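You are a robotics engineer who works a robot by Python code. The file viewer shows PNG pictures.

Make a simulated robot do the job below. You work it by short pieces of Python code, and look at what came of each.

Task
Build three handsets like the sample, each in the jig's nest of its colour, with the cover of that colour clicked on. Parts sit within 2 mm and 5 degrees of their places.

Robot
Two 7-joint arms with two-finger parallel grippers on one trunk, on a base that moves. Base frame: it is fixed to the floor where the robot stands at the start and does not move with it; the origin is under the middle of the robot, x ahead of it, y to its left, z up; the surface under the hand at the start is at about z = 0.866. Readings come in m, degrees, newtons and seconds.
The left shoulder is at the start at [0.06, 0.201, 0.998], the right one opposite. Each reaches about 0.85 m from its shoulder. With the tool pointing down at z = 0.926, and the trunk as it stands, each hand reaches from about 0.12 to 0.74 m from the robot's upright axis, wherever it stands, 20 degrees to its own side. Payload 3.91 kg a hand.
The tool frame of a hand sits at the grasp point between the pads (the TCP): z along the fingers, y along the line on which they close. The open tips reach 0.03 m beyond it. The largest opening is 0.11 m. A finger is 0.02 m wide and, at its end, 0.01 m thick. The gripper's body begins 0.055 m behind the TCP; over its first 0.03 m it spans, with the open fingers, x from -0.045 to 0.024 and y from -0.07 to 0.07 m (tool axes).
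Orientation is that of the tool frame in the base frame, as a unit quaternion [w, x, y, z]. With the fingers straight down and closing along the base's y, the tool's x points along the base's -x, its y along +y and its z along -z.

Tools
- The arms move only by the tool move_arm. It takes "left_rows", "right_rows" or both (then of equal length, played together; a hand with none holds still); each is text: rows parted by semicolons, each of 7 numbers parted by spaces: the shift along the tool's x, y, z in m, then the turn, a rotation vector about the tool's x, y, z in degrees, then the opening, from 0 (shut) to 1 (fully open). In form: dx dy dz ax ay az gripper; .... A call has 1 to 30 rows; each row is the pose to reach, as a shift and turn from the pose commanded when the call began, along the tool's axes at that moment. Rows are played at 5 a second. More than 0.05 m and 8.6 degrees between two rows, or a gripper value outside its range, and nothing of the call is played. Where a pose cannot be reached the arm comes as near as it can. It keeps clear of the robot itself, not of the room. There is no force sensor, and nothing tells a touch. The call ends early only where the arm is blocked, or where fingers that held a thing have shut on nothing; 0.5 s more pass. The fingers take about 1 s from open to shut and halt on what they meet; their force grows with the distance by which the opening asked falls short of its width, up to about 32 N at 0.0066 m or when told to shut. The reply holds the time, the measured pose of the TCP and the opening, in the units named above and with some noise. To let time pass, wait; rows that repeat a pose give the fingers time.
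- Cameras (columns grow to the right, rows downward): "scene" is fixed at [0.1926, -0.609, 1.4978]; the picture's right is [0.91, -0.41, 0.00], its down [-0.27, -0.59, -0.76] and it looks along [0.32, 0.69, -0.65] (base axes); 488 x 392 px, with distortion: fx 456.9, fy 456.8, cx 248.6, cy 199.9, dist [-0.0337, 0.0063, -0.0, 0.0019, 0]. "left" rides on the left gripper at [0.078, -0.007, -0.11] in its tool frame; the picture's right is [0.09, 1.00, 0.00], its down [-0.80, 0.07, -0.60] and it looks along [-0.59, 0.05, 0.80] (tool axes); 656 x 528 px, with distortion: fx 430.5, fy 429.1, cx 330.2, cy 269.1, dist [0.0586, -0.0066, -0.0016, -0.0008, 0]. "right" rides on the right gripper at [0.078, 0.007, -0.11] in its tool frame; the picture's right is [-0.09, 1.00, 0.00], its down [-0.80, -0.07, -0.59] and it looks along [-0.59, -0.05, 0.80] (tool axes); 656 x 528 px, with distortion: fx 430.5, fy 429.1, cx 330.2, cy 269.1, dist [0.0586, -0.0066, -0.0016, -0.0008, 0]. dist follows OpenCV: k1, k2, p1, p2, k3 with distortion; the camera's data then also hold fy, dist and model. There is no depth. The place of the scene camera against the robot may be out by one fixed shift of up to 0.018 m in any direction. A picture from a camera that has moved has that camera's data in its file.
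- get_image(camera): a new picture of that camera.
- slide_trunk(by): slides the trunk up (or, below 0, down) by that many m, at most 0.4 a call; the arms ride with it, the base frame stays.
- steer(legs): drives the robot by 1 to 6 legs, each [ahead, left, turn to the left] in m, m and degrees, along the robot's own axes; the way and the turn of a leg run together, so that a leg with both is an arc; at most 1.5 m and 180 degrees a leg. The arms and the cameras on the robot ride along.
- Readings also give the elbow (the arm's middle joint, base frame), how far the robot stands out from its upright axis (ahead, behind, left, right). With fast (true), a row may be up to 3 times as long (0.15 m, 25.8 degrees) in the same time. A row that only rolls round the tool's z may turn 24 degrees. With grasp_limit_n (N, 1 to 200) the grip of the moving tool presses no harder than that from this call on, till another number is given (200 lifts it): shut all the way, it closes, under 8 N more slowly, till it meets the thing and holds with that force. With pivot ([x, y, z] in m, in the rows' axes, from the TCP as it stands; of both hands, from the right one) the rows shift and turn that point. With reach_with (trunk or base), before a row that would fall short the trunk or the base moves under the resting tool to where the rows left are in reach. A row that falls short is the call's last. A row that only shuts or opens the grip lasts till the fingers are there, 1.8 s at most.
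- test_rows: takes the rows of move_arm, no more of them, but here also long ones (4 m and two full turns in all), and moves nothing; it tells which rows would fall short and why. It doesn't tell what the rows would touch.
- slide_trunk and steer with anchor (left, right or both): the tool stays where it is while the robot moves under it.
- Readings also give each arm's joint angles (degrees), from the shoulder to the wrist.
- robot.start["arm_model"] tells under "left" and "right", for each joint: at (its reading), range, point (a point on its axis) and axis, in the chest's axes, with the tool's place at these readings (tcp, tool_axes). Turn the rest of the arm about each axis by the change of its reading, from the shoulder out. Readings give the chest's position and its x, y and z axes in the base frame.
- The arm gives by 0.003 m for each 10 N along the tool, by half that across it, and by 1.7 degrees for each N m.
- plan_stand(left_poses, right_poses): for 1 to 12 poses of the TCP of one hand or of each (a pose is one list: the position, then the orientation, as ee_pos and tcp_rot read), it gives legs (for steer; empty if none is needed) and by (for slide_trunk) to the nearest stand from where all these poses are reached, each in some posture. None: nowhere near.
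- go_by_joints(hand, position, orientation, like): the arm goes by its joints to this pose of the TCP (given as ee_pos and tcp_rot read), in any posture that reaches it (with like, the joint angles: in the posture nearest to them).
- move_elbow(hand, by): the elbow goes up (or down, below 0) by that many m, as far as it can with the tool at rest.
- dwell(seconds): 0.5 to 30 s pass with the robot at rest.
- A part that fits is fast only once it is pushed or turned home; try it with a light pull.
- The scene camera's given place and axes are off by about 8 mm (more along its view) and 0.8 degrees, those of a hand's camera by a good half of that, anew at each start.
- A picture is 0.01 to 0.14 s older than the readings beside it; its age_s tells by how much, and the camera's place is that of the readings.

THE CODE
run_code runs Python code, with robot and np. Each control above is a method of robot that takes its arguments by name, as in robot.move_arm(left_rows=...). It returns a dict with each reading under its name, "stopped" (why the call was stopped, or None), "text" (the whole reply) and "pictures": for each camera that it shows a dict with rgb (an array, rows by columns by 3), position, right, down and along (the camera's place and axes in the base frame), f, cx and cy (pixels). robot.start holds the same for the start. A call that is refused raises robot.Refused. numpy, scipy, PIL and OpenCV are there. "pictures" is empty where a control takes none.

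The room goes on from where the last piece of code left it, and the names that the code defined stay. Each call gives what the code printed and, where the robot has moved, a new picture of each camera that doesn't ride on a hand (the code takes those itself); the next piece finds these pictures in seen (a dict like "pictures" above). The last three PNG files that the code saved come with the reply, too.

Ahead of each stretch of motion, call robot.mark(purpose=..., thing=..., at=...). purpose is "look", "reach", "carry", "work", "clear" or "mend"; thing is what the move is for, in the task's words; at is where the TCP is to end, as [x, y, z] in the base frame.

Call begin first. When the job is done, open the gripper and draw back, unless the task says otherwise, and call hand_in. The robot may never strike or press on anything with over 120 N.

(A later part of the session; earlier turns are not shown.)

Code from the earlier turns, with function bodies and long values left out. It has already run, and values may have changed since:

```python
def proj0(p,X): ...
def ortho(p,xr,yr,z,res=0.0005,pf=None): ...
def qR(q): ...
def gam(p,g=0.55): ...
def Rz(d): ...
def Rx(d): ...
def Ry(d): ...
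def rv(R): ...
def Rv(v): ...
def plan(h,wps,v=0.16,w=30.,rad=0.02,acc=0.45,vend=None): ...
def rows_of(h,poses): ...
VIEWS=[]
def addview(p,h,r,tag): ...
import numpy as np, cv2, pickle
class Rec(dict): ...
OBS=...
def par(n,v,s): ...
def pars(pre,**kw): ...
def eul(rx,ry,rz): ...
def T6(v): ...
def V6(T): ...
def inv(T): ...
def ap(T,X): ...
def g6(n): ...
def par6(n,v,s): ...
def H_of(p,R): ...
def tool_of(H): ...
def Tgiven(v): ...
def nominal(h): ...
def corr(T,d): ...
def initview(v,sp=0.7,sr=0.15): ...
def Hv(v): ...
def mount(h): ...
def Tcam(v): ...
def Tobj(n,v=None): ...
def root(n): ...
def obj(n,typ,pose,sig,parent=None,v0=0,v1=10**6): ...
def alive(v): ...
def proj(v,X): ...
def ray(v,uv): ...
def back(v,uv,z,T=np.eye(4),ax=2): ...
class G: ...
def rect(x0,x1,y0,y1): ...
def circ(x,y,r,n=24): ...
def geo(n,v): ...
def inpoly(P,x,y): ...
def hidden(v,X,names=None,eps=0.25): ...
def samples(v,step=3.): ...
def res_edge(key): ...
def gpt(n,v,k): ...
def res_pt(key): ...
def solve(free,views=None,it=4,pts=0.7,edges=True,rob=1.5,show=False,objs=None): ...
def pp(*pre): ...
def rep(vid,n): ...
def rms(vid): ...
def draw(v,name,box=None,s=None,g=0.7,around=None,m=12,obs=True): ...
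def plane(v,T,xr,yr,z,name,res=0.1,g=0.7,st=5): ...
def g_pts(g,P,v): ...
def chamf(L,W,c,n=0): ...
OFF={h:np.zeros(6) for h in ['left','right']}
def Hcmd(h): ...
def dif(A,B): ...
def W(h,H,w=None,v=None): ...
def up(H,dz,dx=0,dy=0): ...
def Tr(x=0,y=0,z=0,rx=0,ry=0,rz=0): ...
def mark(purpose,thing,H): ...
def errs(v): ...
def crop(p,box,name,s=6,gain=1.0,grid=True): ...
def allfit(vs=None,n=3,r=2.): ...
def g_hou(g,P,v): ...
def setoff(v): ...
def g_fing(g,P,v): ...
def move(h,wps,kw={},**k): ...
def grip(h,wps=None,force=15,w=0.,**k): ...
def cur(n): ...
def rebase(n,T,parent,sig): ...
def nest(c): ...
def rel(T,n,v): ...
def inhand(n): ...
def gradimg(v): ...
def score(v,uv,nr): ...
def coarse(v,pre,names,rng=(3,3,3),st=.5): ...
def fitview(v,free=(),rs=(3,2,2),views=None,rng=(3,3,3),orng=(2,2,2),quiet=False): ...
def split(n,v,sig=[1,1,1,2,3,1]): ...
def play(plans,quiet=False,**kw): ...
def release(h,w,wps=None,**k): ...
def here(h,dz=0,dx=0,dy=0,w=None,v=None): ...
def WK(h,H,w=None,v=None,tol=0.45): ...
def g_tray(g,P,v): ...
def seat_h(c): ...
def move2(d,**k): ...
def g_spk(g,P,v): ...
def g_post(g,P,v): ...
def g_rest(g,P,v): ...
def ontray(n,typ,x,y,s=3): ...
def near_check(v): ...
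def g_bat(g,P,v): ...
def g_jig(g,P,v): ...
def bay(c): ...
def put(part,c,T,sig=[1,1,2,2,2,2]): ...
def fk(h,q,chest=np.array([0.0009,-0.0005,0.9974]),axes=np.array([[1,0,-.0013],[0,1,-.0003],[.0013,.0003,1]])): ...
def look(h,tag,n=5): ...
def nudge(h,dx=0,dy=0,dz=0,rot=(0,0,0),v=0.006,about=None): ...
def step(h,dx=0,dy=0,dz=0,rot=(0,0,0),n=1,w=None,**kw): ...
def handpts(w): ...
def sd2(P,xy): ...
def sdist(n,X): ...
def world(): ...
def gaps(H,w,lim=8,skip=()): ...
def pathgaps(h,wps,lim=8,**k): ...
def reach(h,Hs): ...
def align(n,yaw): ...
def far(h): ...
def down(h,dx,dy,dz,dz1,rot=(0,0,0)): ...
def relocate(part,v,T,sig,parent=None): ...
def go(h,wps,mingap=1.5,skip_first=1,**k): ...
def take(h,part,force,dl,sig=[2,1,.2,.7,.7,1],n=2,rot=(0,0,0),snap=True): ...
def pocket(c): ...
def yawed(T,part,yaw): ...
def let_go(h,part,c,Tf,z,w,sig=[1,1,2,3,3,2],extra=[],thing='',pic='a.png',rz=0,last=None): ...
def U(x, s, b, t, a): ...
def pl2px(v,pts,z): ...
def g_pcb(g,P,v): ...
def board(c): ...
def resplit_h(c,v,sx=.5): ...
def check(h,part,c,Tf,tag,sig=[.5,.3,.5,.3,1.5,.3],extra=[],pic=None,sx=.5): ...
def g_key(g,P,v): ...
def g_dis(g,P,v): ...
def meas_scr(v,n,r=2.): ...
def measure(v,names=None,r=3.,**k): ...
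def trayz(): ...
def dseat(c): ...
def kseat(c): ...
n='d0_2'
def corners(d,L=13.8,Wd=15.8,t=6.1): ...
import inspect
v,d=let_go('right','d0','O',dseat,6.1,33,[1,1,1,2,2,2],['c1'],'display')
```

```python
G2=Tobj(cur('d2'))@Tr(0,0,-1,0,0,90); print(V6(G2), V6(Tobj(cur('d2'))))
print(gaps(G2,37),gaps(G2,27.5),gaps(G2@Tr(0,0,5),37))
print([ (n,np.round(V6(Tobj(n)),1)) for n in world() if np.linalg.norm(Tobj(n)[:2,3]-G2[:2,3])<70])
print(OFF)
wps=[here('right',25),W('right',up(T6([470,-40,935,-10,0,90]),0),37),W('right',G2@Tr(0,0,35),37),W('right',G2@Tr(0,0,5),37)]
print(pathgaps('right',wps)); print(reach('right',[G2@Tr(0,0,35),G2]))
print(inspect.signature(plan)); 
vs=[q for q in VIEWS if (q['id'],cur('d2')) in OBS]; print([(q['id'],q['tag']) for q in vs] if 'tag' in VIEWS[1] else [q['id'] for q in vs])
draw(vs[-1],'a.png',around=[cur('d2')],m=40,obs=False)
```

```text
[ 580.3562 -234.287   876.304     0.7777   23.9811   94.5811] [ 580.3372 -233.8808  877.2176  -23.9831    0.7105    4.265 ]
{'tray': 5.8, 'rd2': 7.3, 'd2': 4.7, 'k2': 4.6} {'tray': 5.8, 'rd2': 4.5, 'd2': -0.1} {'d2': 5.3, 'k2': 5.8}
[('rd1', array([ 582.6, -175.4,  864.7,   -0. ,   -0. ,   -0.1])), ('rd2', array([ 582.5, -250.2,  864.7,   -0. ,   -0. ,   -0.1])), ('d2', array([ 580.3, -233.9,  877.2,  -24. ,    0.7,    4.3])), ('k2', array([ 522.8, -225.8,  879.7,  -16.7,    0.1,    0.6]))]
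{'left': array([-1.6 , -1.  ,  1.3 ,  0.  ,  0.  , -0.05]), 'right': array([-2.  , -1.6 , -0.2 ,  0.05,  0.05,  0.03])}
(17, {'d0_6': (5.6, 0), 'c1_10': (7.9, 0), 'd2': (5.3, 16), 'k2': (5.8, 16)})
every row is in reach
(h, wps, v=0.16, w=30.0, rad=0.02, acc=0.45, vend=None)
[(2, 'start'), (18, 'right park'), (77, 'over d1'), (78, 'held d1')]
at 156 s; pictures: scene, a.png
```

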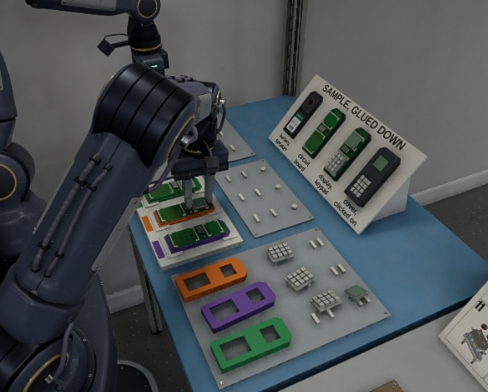

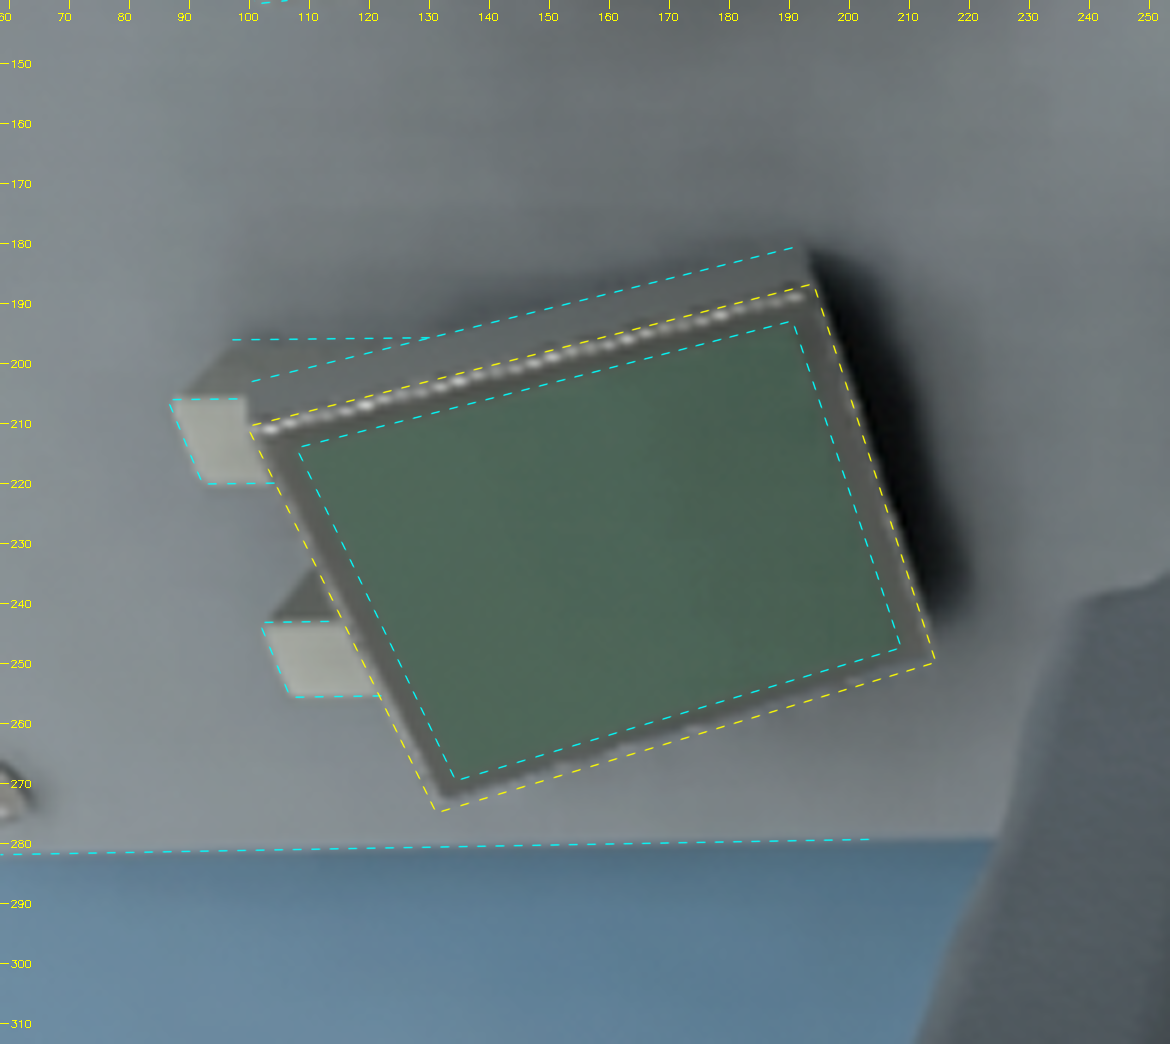

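```python
OFF['right']=np.array([-2,-1.2,0,.05,.08,0])
wps=[here('right',25),W('right',T6([480,-40,930,0,11,92]),37),W('right',G2@Tr(0,0,35),37),W('right',G2@Tr(0,0,5),37)]
mark('reach','display',G2); go('right',wps)
v=look('right','over d2'); n=split('d2',v,[1,1,.4,2,.5,2]); fitview(v,[n,cur('k2'),cur('k1')]); pp(n); rep(v['id'],n); print('in hand',np.round(V6(inv(Hv(v))@Tobj(n)),2)); draw(v,'a.png',obs=False)
```

```text
path 17 {'d0_6': (5.7, 0), 'd2': (5.3, 16), 'k2': (5.8, 16)}
right rows 17 t 160.1 cmd [ 0.5817 -0.2188  0.9083] err mm [-1.06 -0.25 -0.07] deg [-0.11 -0.04  0.08] w 0.0365 stopped None
   q [-9.5, 48.2, 1.9, 71.8, -47.0, 75.1, -64.8] elbow [0.3062, -0.2396, 1.223] chest [0.0016, 0.0002, 0.9969]
view 91 right over d2
Traceback (most recent call last):
  File "code98", line 4, in <module>
    v=look('right','over d2'); n=split('d2',v,[1,1,.4,2,.5,2]); fitview(v,[n,cur('k2'),cur('k1')]); pp(n); rep(v['id'],n); print('in hand',np.round(V6(inv(Hv(v))@Tobj(n)),2)); draw(v,'a.png',obs=False)
                                                                ~~~~~~~^^^^^^^^^^^^^^^^^^^^^^^^^^^
  File "code20", line 32, in fitview
    if n in al and orng: coarse(v,n,[n],orng)
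                         ~~~~~~^^^^^^^^^^^^^^
  File "code20", line 23, in coarse
    sc=np.concatenate([score(v,u0[None]+np.einsum('dk,knj->dnj',d,np.array(J)),nr).mean(1) for d in np.array_split(D,len(D)//2000+1)])
                       ~~~~~^^^^^^^^^^^^^^^^^^^^^^^^^^^^^^^^^^^^^^^^^^^^^^^^^^^^^^
  File "code20", line 8, in score
    a=cv2.remap(gx,U[...,0],U[...,1],cv2.INTER_LINEAR); b=cv2.remap(gy,U[...,0],U[...,1],cv2.INTER_LINEAR)
cv2.error: OpenCV(4.12.0) /io/opencv/modules/imgproc/src/imgwarp.cpp:1703: error: (-215:Assertion failed) !_map1.empty() in function 'remap'
at 160 s; pictures: scene
```

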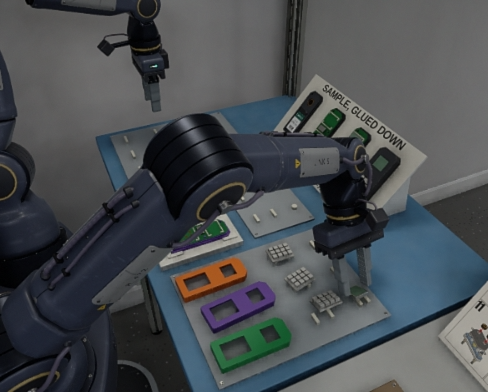

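```python
n=cur('d2'); fitview(v,[n,cur('k2')]); pp(n,cur('k2')); rep(v['id'],n); print('in hand',np.round(V6(inv(Hv(v))@Tobj(n)),2)); draw(v,'a.png',obs=False); draw(v,'b.png',around=[n],m=40,obs=False)
```

```text
v91 true [ 580.45 -231.41  880.27    0.69   24.32   94.48] true-cmd [-1.81 -0.36 -0.6  -0.28 -0.03 -0.07] true-cam [-1.07 -0.85 -1.57 -0.2   0.03 -0.16] true-ee [-0.8  -0.05 -0.55 -0.17  0.02 -0.15]
view 91 fright:88/0.48 tray:174/0.14 rd1:19/0.46 rd2:20/0.20 rk2:98/0.27 k1:4/0.26 k2:209/0.20 d2_1:110/0.22
d2_1: x=580.22(0.04) y=-233.94(0.04) z=877.46(0.27) rx=-23.74(0.32) ry=0.94(0.41) rz=4.24(0.20)
k2: x=522.80(0.01) y=-225.88(0.02) z=879.54(0.03) rx=-16.55(0.12) ry=-0.00(0.11) rz=0.67(0.05)
91 d2_1 scr0:23/0.03 scr1:23/0.07 scr2:20/-0.04 scr3:23/0.13 bot0:21/0.23
in hand [ -1.13   0.38  -3.6    0.58   0.26 -89.83]
at 160 s; pictures: a.png, b.png
```

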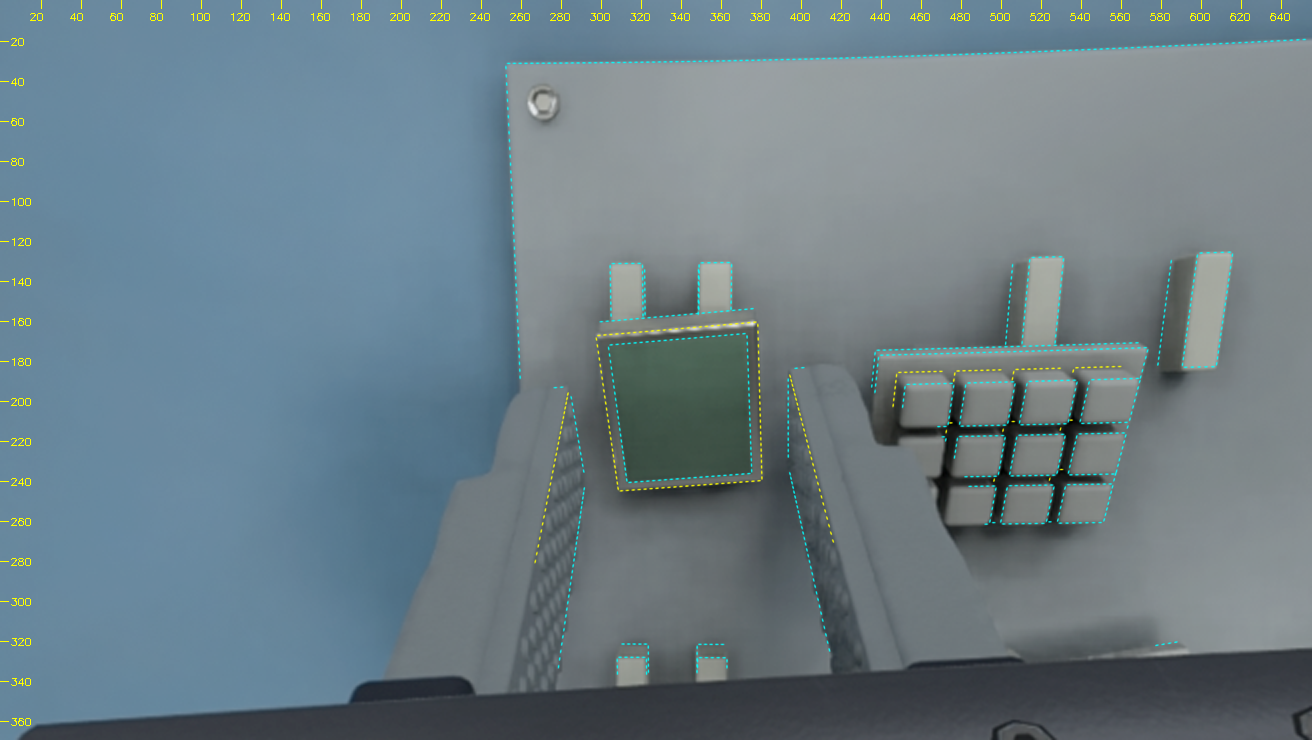

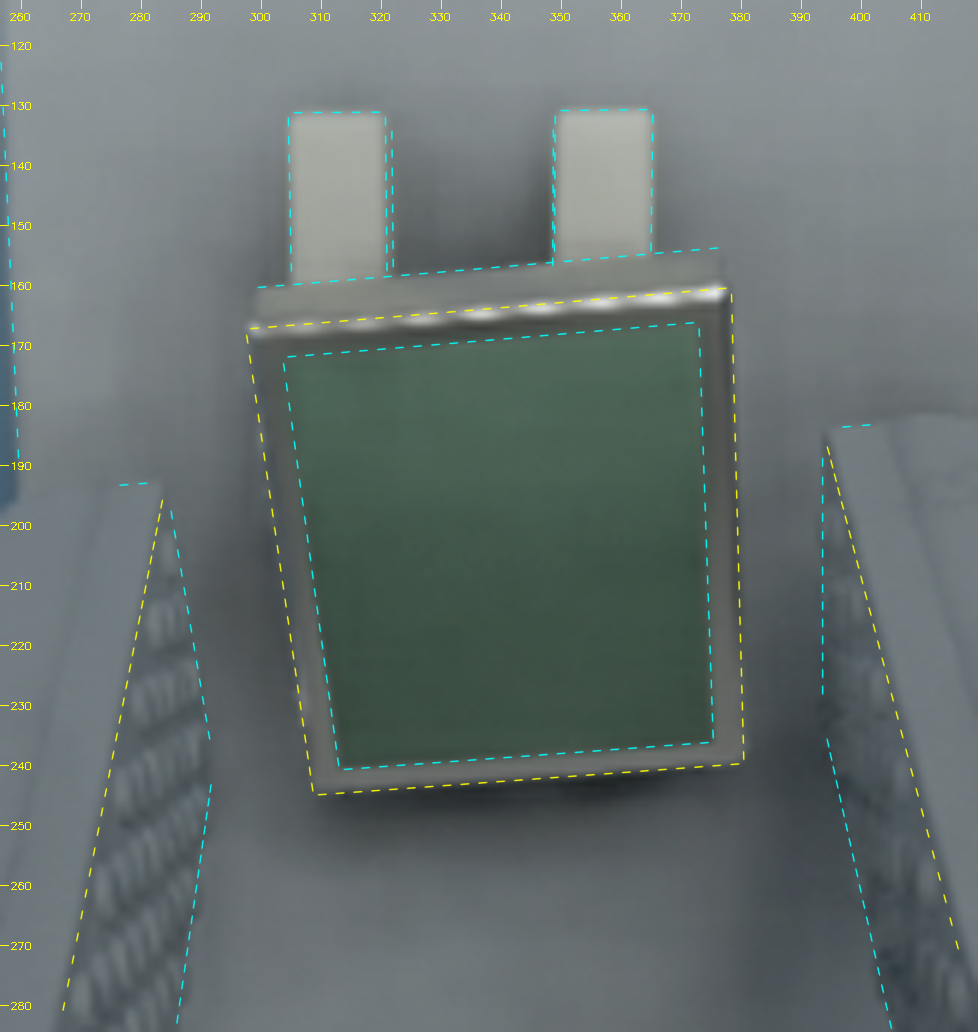

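```python
v=take('right','d2',10,[-1,.3,-4.8],sig=[1,.5,.5,3,1,1]); draw(v,'a.png',around=[cur('d2')],m=40,obs=False)
```

```text
right rows 3 t 162.2 cmd [ 0.5815 -0.2218  0.9043] err mm [-2.02 -0.65  1.59] deg [-0.12  0.11  0.05] w 0.0273 stopped None
   q [-9.1, 48.3, 1.8, 72.1, -47.1, 74.7, -65.0] elbow [0.308, -0.2406, 1.2222] chest [0.0016, 0.0002, 0.9969]
view 92 right held d2
expected in hand [  0.99   0.     0.87   0.61   0.06 -90.  ]
v92 true [ 579.65 -235.25  877.09    0.95   24.35   94.62] true-cmd [-2.48 -1.29  0.17 -0.33  0.2  -0.03] true-cam [-1.43 -0.88 -0.22 -0.14 -0.01 -0.02] true-ee [-0.42 -0.58 -1.44 -0.21  0.09 -0.08]
view 92 fright:59/0.87 tray:180/0.17 rd1:8/1.75 rd2:21/0.23 rk2:104/0.32 k2:308/0.27 d2_2:110/0.22
d2_2: x=1.06(0.14) y=0.02(0.03) z=0.95(0.26) rx=1.09(0.32) ry=-0.17(0.58) rz=-90.39(0.22)
at 162 s; pictures: scene, a.png
```

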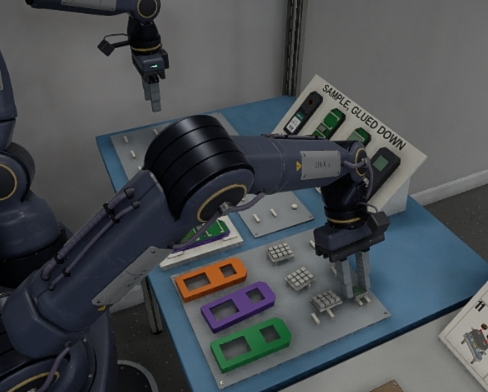

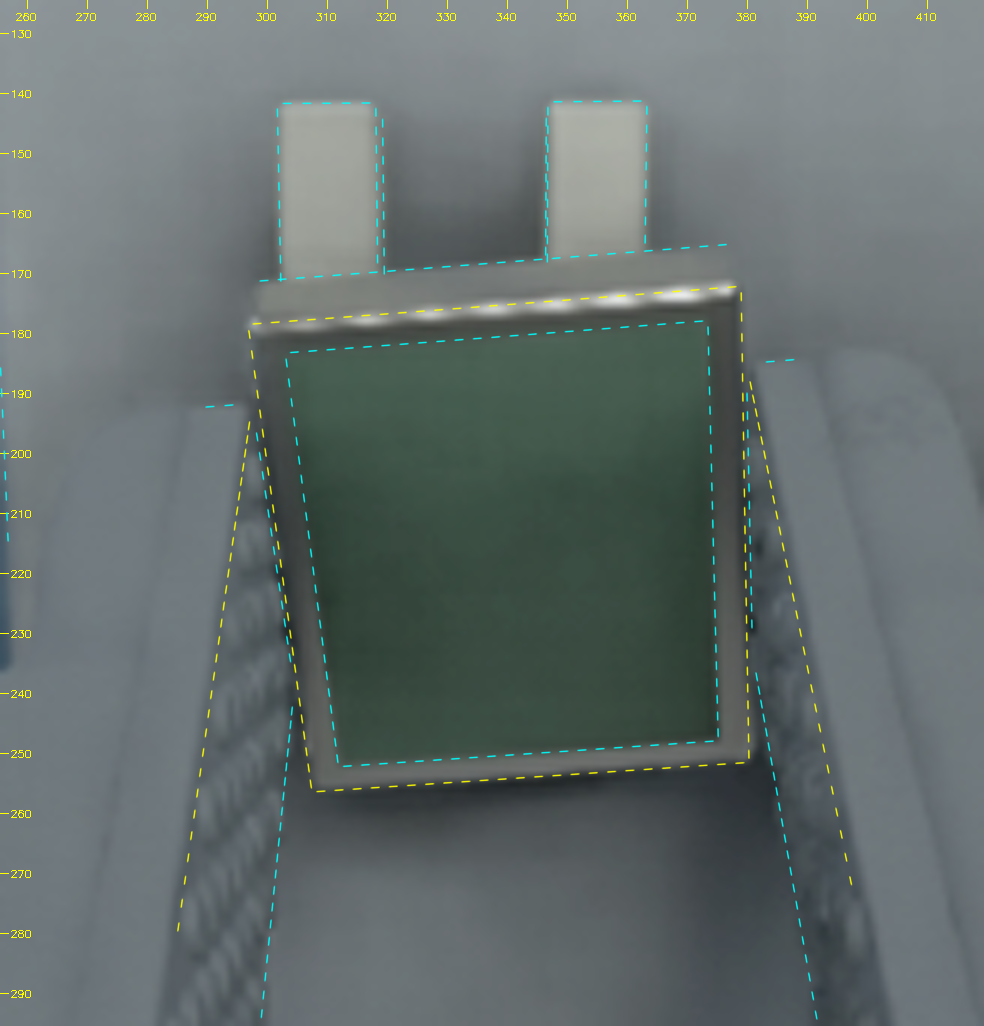

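```python
OFF['right']=np.array([-2.0,-.5,.5,.1,.2,0])
Ht=dseat('P')@Tr(.3,0,11.2,0,2.5,0)@inv(inhand('d2')); print(V6(Ht),gaps(Ht,27.4),gaps(up(Ht,-4),27.4))
wps=[W('right',Hv(v)@Tr(0,0,35)),W('right',T6([480,-90,928,2,10,92])),W('right',up(Ht,22)),W('right',Ht)]
mark('carry','display',Ht); go('right',wps,skip_first=2)
v,d=check('right','d2','P',dseat,'d2 over P',sig=[.5,.3,.4,2,.5,.3],extra=['c0'],sx=.3,pic='a.png'); C=corners(d); print(gaps(Hv(v),27.4))
```

```text
[410.0573   9.4543 894.1583   2.5764   1.0665  90.2893] {'c0_5': 4.0, 'hP_13': 5.3} {'s2_4': 7.8, 'b2_7': 7.9, 'c0_5': -0.0, 'hP_13': 1.7}
path 15 {'c0_5': (7.0, 14)}
right rows 15 t 165.6 cmd [0.4133 0.0106 0.9236] err mm [-2.   -0.57  0.17] deg [-0.13  0.06 -0.1 ] w 0.0274 stopped None
   q [-23.7, 39.2, 15.5, 95.6, -27.9, 64.8, -36.5] elbow [0.255, -0.2086, 1.2726] chest [0.0015, 0.0007, 0.9974]
view 93 right d2 over P
v93 true [408.9    8.74 892.94   2.53   1.27  90.04] true-cmd [-3.16 -1.21 -0.72 -0.11  0.16 -0.24] true-cam [-0.76 -0.62  0.86 -0.04  0.05 -0.17] true-ee [-1.13 -0.58 -0.9   0.02  0.1  -0.15]
view 93 fright:34/0.75 jig:214/0.32 tray:78/1.21 rb1:33/1.23 rb2:80/0.22 hO_17:108/0.34 c1_10:44/0.27 hP_14:332/0.23 c0_6:330/0.21 d2_3:110/0.20
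d2_3: x=0.97(0.13) y=0.05(0.03) z=1.21(0.24) rx=0.78(0.30) ry=-0.03(0.39) rz=-90.25(0.17)
hP_14: x=0.47(0.08) y=-79.56(0.05) z=8.12(0.03) rx=0.00(0.05) ry=-0.00(0.05) rz=-0.05(0.05)
c0_6: x=0.94(0.05) y=-79.53(0.06) z=10.09(0.05) rx=0.02(0.05) ry=-0.01(0.04) rz=-0.21(0.07)
93 hP_14 top0:33/-0.16 top1:1/0.70 top2:3/1.31 topb0:100/0.23 topb1:1/-0.45 fl0:104/0.07 fl2:13/0.02 flb0:77/0.04
==> part in target frame [-0.71 -0.61 10.23 -0.53  2.54  0.02]  tips over housing 11.02
bottom centre [-0.9814 -0.6613  4.1327] corner heights FL FR NL NR [3.38 3.67 4.6  4.89]
{'hP_14': 4.3, 'c0_6': 2.6}
at 166 s; pictures: scene, a.png
```

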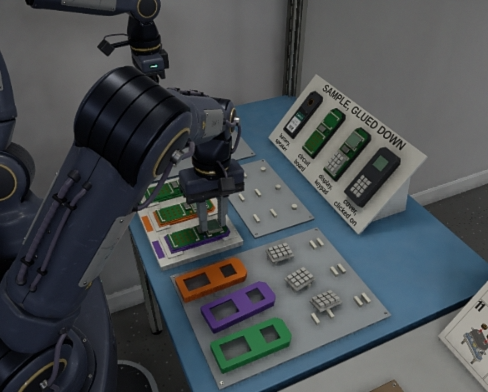

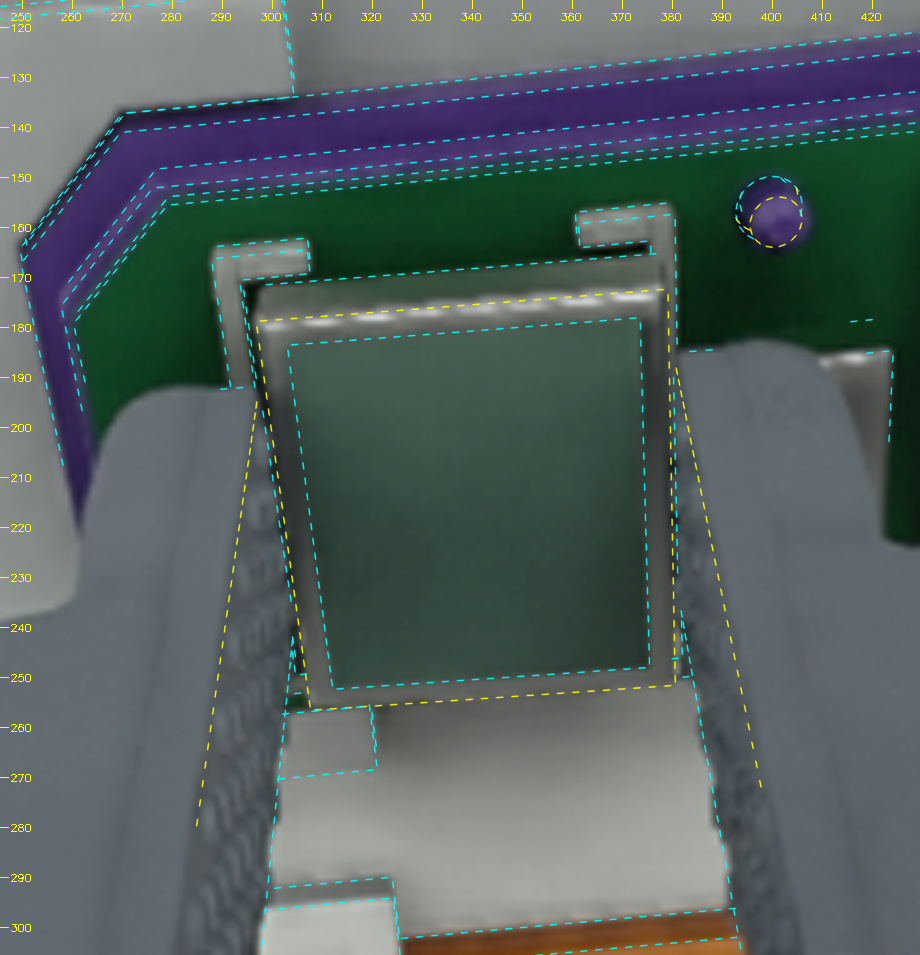

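```python
down('right',1.0,.55,-2.2,-.5)
v,d=check('right','d2','P',dseat,'d2 lower',sig=[.3,.3,.1,1,.5,.3],extra=['c0'],sx=.3,pic='a.png'); C=corners(d); print(gaps(Hv(v),27.4))
```

```text
right rows 2 t 166.4 cmd [0.4143 0.0111 0.9214] err mm [-2.9  -0.02  0.17] deg [-0.13  0.06 -0.1 ] w 0.0276 stopped None
   q [-23.6, 39.6, 15.4, 95.3, -28.0, 64.8, -36.6] elbow [0.2555, -0.2095, 1.2727] chest [0.0015, 0.0007, 0.9974]
view 94 right d2 lower
v94 true [410.45   9.09 891.31   2.53   1.3   90.05] true-cmd [-2.61 -1.41 -0.15 -0.13  0.15 -0.24] true-cam [-0.34 -0.7   0.76 -0.04 -0.02 -0.26] true-ee [ 0.32 -1.33 -0.33 -0.01  0.09 -0.14]
view 94 fright:39/0.69 jig:230/0.35 tray:84/0.97 rb1:29/0.94 rb2:84/0.31 hO_17:112/0.43 c1_10:43/0.22 hP_15:329/0.23 c0_7:346/0.20 d2_4:108/0.20
d2_4: x=1.00(0.06) y=0.03(0.03) z=1.23(0.09) rx=0.88(0.24) ry=-0.05(0.40) rz=-90.20(0.17)
hP_15: x=0.53(0.08) y=-79.58(0.05) z=8.12(0.03) rx=0.00(0.05) ry=0.00(0.05) rz=-0.09(0.05)
c0_7: x=1.04(0.05) y=-79.57(0.06) z=10.12(0.05) rx=0.04(0.05) ry=0.03(0.04) rz=-0.24(0.07)
94 hP_15 top0:32/-0.13 top1:1/-1.26 top2:1/-0.45 topb0:102/0.22 topb1:1/-0.18 fl0:103/0.06 fl2:11/0.07 flb0:78/0.06
==> part in target frame [ 0.75 -0.15  8.62 -0.46  2.49  0.1 ]  tips over housing 9.39
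bottom centre [ 0.4902 -0.198   2.5224] corner heights FL FR NL NR [1.8  2.05 2.99 3.25]
{'hP_15': 2.8, 'c0_7': 1.0}
at 166 s; pictures: scene, a.png
```

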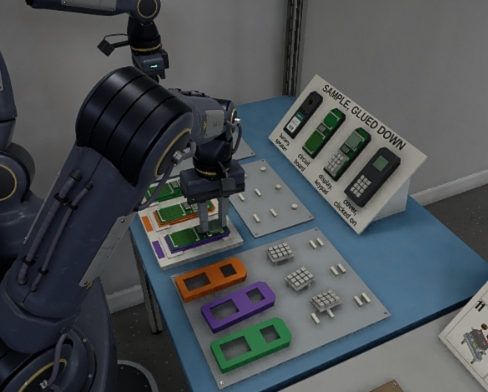

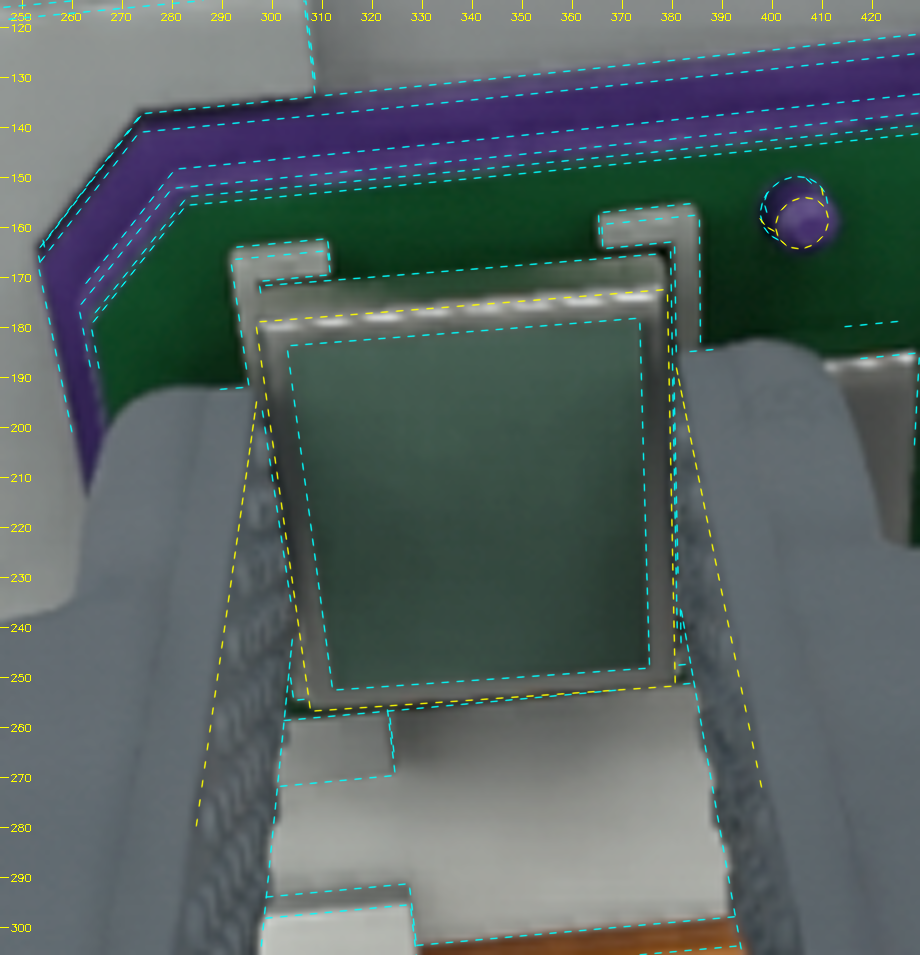

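```python
step('right',-.2,.1,-1.1)
v,d=check('right','d2','P',dseat,'d2 lower2',sig=[.3,.3,.2,1,.5,.3],extra=['c0'],sx=.3); C=corners(d); print(gaps(Hv(v),27.4))
bc=C.mean(0)
if abs(bc[0])<.55 and abs(bc[1])<.55 and C[:2,2].max()<1.7:
    v,d=let_go('right','d2','P',dseat,6.1,33,[1,1,1,2,2,2],['c0'],'display'); C=corners(d)
```

```text
right rows 1 t 167.1 cmd [0.4141 0.0112 0.9203] err mm [-2.5   0.18  0.37] deg [-0.13  0.06 -0.1 ] w 0.0275 stopped None
   q [-23.6, 39.7, 15.4, 95.3, -28.0, 64.6, -36.5] elbow [0.256, -0.2094, 1.2683] chest [0.0016, 0.0007, 0.9973]
view 95 right d2 lower2
v95 true [410.53   9.38 890.19   2.53   1.26  90.06] true-cmd [-2.33 -1.22 -0.16 -0.1   0.15 -0.23] true-cam [-1.18 -0.74  0.44 -0.01  0.1  -0.13] true-ee [ 0.2  -1.34 -0.54  0.03  0.1  -0.13]
view 95 fright:39/0.54 jig:231/0.29 tray:71/0.92 rb1:28/1.36 rb2:80/0.30 hO_17:113/0.39 c1_10:36/0.18 hP_16:318/0.20 c0_8:353/0.19 d2_5:108/0.19
d2_5: x=0.98(0.09) y=0.04(0.03) z=1.27(0.16) rx=0.97(0.26) ry=-0.22(0.40) rz=-90.26(0.17)
hP_16: x=0.53(0.08) y=-79.60(0.05) z=8.12(0.03) rx=0.00(0.05) ry=0.00(0.05) rz=-0.08(0.05)
c0_8: x=1.20(0.05) y=-79.65(0.06) z=10.12(0.05) rx=0.05(0.05) ry=0.04(0.04) rz=-0.23(0.06)
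95 hP_16 top0:19/-0.13 top1:1/-1.25 topb0:102/0.21 topb1:1/-0.32 fl0:105/0.06 fl2:11/0.09 flb0:79/0.06
==> part in target frame [ 0.66  0.2   7.54 -0.35  2.3   0.04]  tips over housing 8.27
bottom centre [0.4196 0.1633 1.4462] corner heights FL FR NL NR [0.8  0.99 1.9  2.1 ]
{'b2_7': 7.9, 'hP_16': 1.8, 'c0_8': -0.1}
right rows 1 t 167.6 cmd [0.4141 0.0112 0.9203] err mm [-2.8   0.38  0.67] deg [-0.21  0.3  -0.1 ] w 0.0334 stopped None
   q [-23.7, 39.7, 15.4, 95.3, -28.0, 64.7, -36.5] elbow [0.256, -0.2094, 1.2683] chest [0.0016, 0.0007, 0.9974]
view 96 right released d2
v96 true [410.27   9.58 890.35   2.6    1.32  90.05] true-cmd [-2.59 -1.03 -0.01 -0.16  0.23 -0.24] true-cam [-1.07 -0.84  0.35 -0.03  0.1  -0.14] true-ee [ 0.36 -1.3  -0.69  0.05 -0.07 -0.14]
view 96 fright:75/0.77 jig:239/0.32 tray:69/1.02 rb1:29/1.04 rb2:79/0.31 hO_17:123/0.43 c1_10:40/0.21 hP_17:325/0.25 c0_9:415/0.20 d2_6:104/0.18
==> released part in target frame [ 0.23 -0.03  6.67 -0.65 -0.52  0.09]
96 d2_6 scr0:23/-0.01 scr1:23/0.05 scr2:21/-0.04 scr3:23/0.05 bot0:14/0.31
bottom centre [ 0.287  -0.0973  0.574 ] corner heights FL FR NL NR [0.52 0.88 0.27 0.63]
at 168 s; pictures: scene, a.png
```

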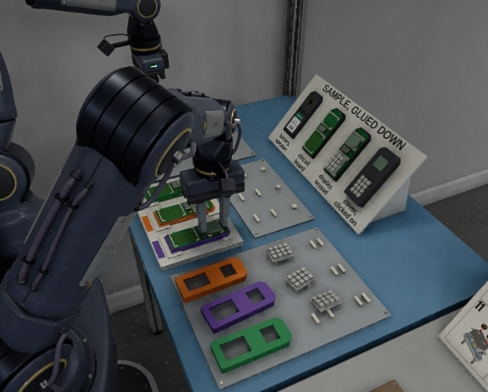

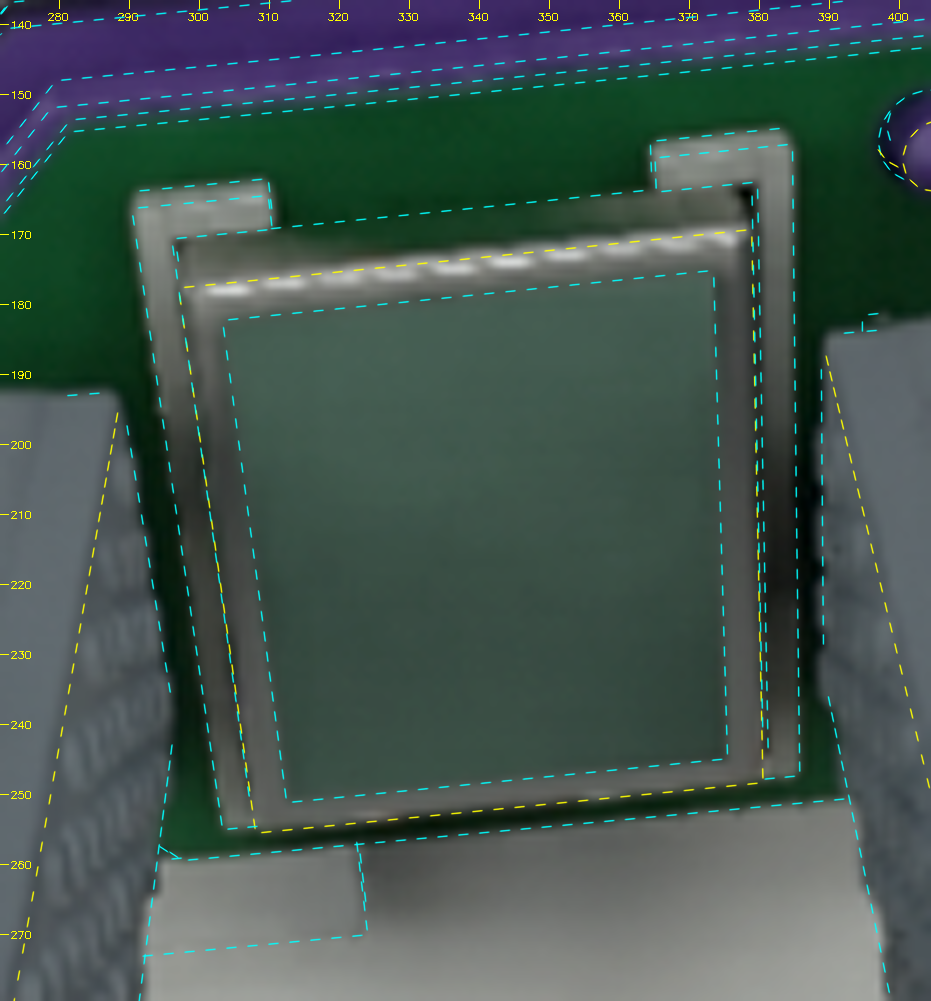

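```python
OFF['right']=np.array([-2,-1.0,0,.05,.08,0])
K=Tobj(cur('k0')); k6=V6(K); G=T6([k6[0],k6[1],k6[2]-3,0,0,k6[5]]); print(V6(G),gaps(G,39),gaps(G,27.3))
wps=[here('right',25),W('right',up(G,35),39),W('right',up(G,5),39)]
mark('reach','keypad',G); go('right',wps,w=42)
v=look('right','over k0'); n=split('k0',v,[1,1,.3,.3,.3,2]); fitview(v,[n]); pp(n); rep(v['id'],n); print('in hand',np.round(V6(inv(Hv(v))@Tobj(n)),2)); draw(v,'a.png',obs=False); draw(v,'b.png',around=[n],m=40,obs=False)
```

```text
[503.2689 -96.9231 880.3111   0.       0.      -2.7411] {'k0': 3.4} {'rk0': 6.3, 'k0': 0.0}
path 16 {'d2_6': (7.2, 0), 'k0': (5.9, 15)}
right rows 16 t 171.3 cmd [ 0.5052 -0.0959  0.9153] err mm [-0.03 -0.1   2.79] deg [-0.17  0.31  0.22] w 0.0396 stopped None
   q [-22.7, 39.0, -7.4, 86.8, -16.7, 61.6, 28.3] elbow [0.2555, -0.2124, 1.2737] chest [0.0017, 0.0005, 0.9974]
view 97 right over k0
Traceback (most recent call last):
  File "code104", line 5, in <module>
    v=look('right','over k0'); n=split('k0',v,[1,1,.3,.3,.3,2]); fitview(v,[n]); pp(n); rep(v['id'],n); print('in hand',np.round(V6(inv(Hv(v))@Tobj(n)),2)); draw(v,'a.png',obs=False); draw(v,'b.png',around=[n],m=40,obs=False)
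                                                                 ~~~~~~~^^^^^^^
  File "code20", line 30, in fitview
    if rng: coarse(v,vn,st,rng)
            ~~~~~~^^^^^^^^^^^^^
  File "code20", line 12, in coarse
    al,Sx=samples(v,4.); s=Sx[np.isin(Sx[:,0],[al.index(n) for n in names])&(Sx[:,10]>=.7)]
          ~~~~~~~^^^^^^
TypeError: 'numpy.ndarray' object is not callable
at 171 s; pictures: scene
```

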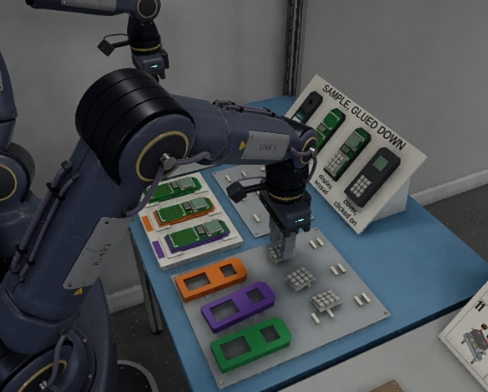

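```python
import gc,linecache
cl=[c for c in object.__subclasses__() if c.__name__ in('G','K')]; print(cl)
import dis
fs={k:f for k,f in globals().items() if inspect.isfunction(f) and f.__module__==step.__module__}
def names(co):
    s=set(i.argval for i in dis.get_instructions(co) if i.opname=='LOAD_GLOBAL')
    for c in co.co_consts:
        if inspect.iscode(c): s|=names(c)
    return s
used=set()
for k,f in fs.items():
    s=names(f.__code__); used|=s
    if s&{'G','K'}: print(k,s&{'G','K'},f.__code__.co_filename)
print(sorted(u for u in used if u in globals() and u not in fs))
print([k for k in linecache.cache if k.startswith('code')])
```

```text
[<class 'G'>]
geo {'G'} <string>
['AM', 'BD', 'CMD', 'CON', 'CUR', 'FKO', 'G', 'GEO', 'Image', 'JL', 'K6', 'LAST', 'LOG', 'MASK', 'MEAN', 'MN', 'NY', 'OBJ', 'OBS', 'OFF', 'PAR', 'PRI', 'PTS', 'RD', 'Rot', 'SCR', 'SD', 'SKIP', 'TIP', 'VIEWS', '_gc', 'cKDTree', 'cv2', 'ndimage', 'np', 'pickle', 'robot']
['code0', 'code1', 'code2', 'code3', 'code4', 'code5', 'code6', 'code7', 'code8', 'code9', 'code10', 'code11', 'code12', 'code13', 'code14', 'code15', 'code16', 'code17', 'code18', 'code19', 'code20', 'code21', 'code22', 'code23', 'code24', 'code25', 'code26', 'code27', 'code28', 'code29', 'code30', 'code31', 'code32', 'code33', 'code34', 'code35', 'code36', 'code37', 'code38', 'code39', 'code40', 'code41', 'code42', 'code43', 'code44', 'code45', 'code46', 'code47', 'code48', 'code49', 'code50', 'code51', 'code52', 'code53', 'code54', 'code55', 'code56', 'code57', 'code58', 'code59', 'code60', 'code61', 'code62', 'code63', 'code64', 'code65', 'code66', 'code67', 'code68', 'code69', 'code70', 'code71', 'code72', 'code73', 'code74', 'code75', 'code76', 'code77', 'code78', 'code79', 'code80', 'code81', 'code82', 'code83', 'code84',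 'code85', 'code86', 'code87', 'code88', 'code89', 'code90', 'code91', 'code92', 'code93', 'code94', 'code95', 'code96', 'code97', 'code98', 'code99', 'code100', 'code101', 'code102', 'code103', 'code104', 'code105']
at 171 s; pictures: none, as the robot has not moved
```

```python
G=cl[0]
n=cur('k0'); fitview(v,[n]); pp(n); rep(v['id'],n); print('in hand',np.round(V6(inv(Hv(v))@Tobj(n)),2)); draw(v,'a.png',obs=False); draw(v,'b.png',around=[n],m=40,obs=False)
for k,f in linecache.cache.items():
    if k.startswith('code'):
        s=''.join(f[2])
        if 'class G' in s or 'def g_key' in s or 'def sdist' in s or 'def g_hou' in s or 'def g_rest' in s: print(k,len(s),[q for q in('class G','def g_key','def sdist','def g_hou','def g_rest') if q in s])
```

```text
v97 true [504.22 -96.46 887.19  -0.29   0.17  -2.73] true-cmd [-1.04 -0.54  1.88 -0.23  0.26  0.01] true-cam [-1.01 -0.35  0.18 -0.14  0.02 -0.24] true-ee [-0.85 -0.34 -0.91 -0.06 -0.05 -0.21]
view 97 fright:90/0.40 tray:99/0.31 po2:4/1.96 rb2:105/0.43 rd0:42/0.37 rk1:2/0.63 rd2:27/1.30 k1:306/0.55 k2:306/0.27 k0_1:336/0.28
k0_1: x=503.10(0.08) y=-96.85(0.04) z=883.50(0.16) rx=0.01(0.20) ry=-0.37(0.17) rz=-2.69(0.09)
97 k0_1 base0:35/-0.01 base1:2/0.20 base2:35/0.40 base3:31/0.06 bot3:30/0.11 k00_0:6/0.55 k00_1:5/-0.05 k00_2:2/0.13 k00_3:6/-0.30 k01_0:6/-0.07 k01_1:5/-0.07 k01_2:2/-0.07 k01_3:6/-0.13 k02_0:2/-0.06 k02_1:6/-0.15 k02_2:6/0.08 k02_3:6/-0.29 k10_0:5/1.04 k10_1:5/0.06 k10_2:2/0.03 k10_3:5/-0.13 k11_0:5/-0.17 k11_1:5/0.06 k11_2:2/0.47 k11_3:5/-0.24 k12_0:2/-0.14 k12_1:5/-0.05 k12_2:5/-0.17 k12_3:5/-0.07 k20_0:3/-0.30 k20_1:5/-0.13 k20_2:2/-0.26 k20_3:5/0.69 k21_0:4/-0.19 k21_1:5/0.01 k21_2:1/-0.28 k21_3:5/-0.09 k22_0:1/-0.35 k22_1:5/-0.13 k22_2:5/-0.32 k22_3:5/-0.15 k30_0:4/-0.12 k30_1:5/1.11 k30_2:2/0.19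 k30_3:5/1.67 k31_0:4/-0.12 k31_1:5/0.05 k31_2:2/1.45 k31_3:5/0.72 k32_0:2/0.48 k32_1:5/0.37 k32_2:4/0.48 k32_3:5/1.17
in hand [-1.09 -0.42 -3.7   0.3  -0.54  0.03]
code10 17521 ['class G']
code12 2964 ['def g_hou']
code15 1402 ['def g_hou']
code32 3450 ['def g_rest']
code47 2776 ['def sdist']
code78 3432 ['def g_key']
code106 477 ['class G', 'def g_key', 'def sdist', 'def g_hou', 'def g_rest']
at 171 s; pictures: a.png, b.png
```

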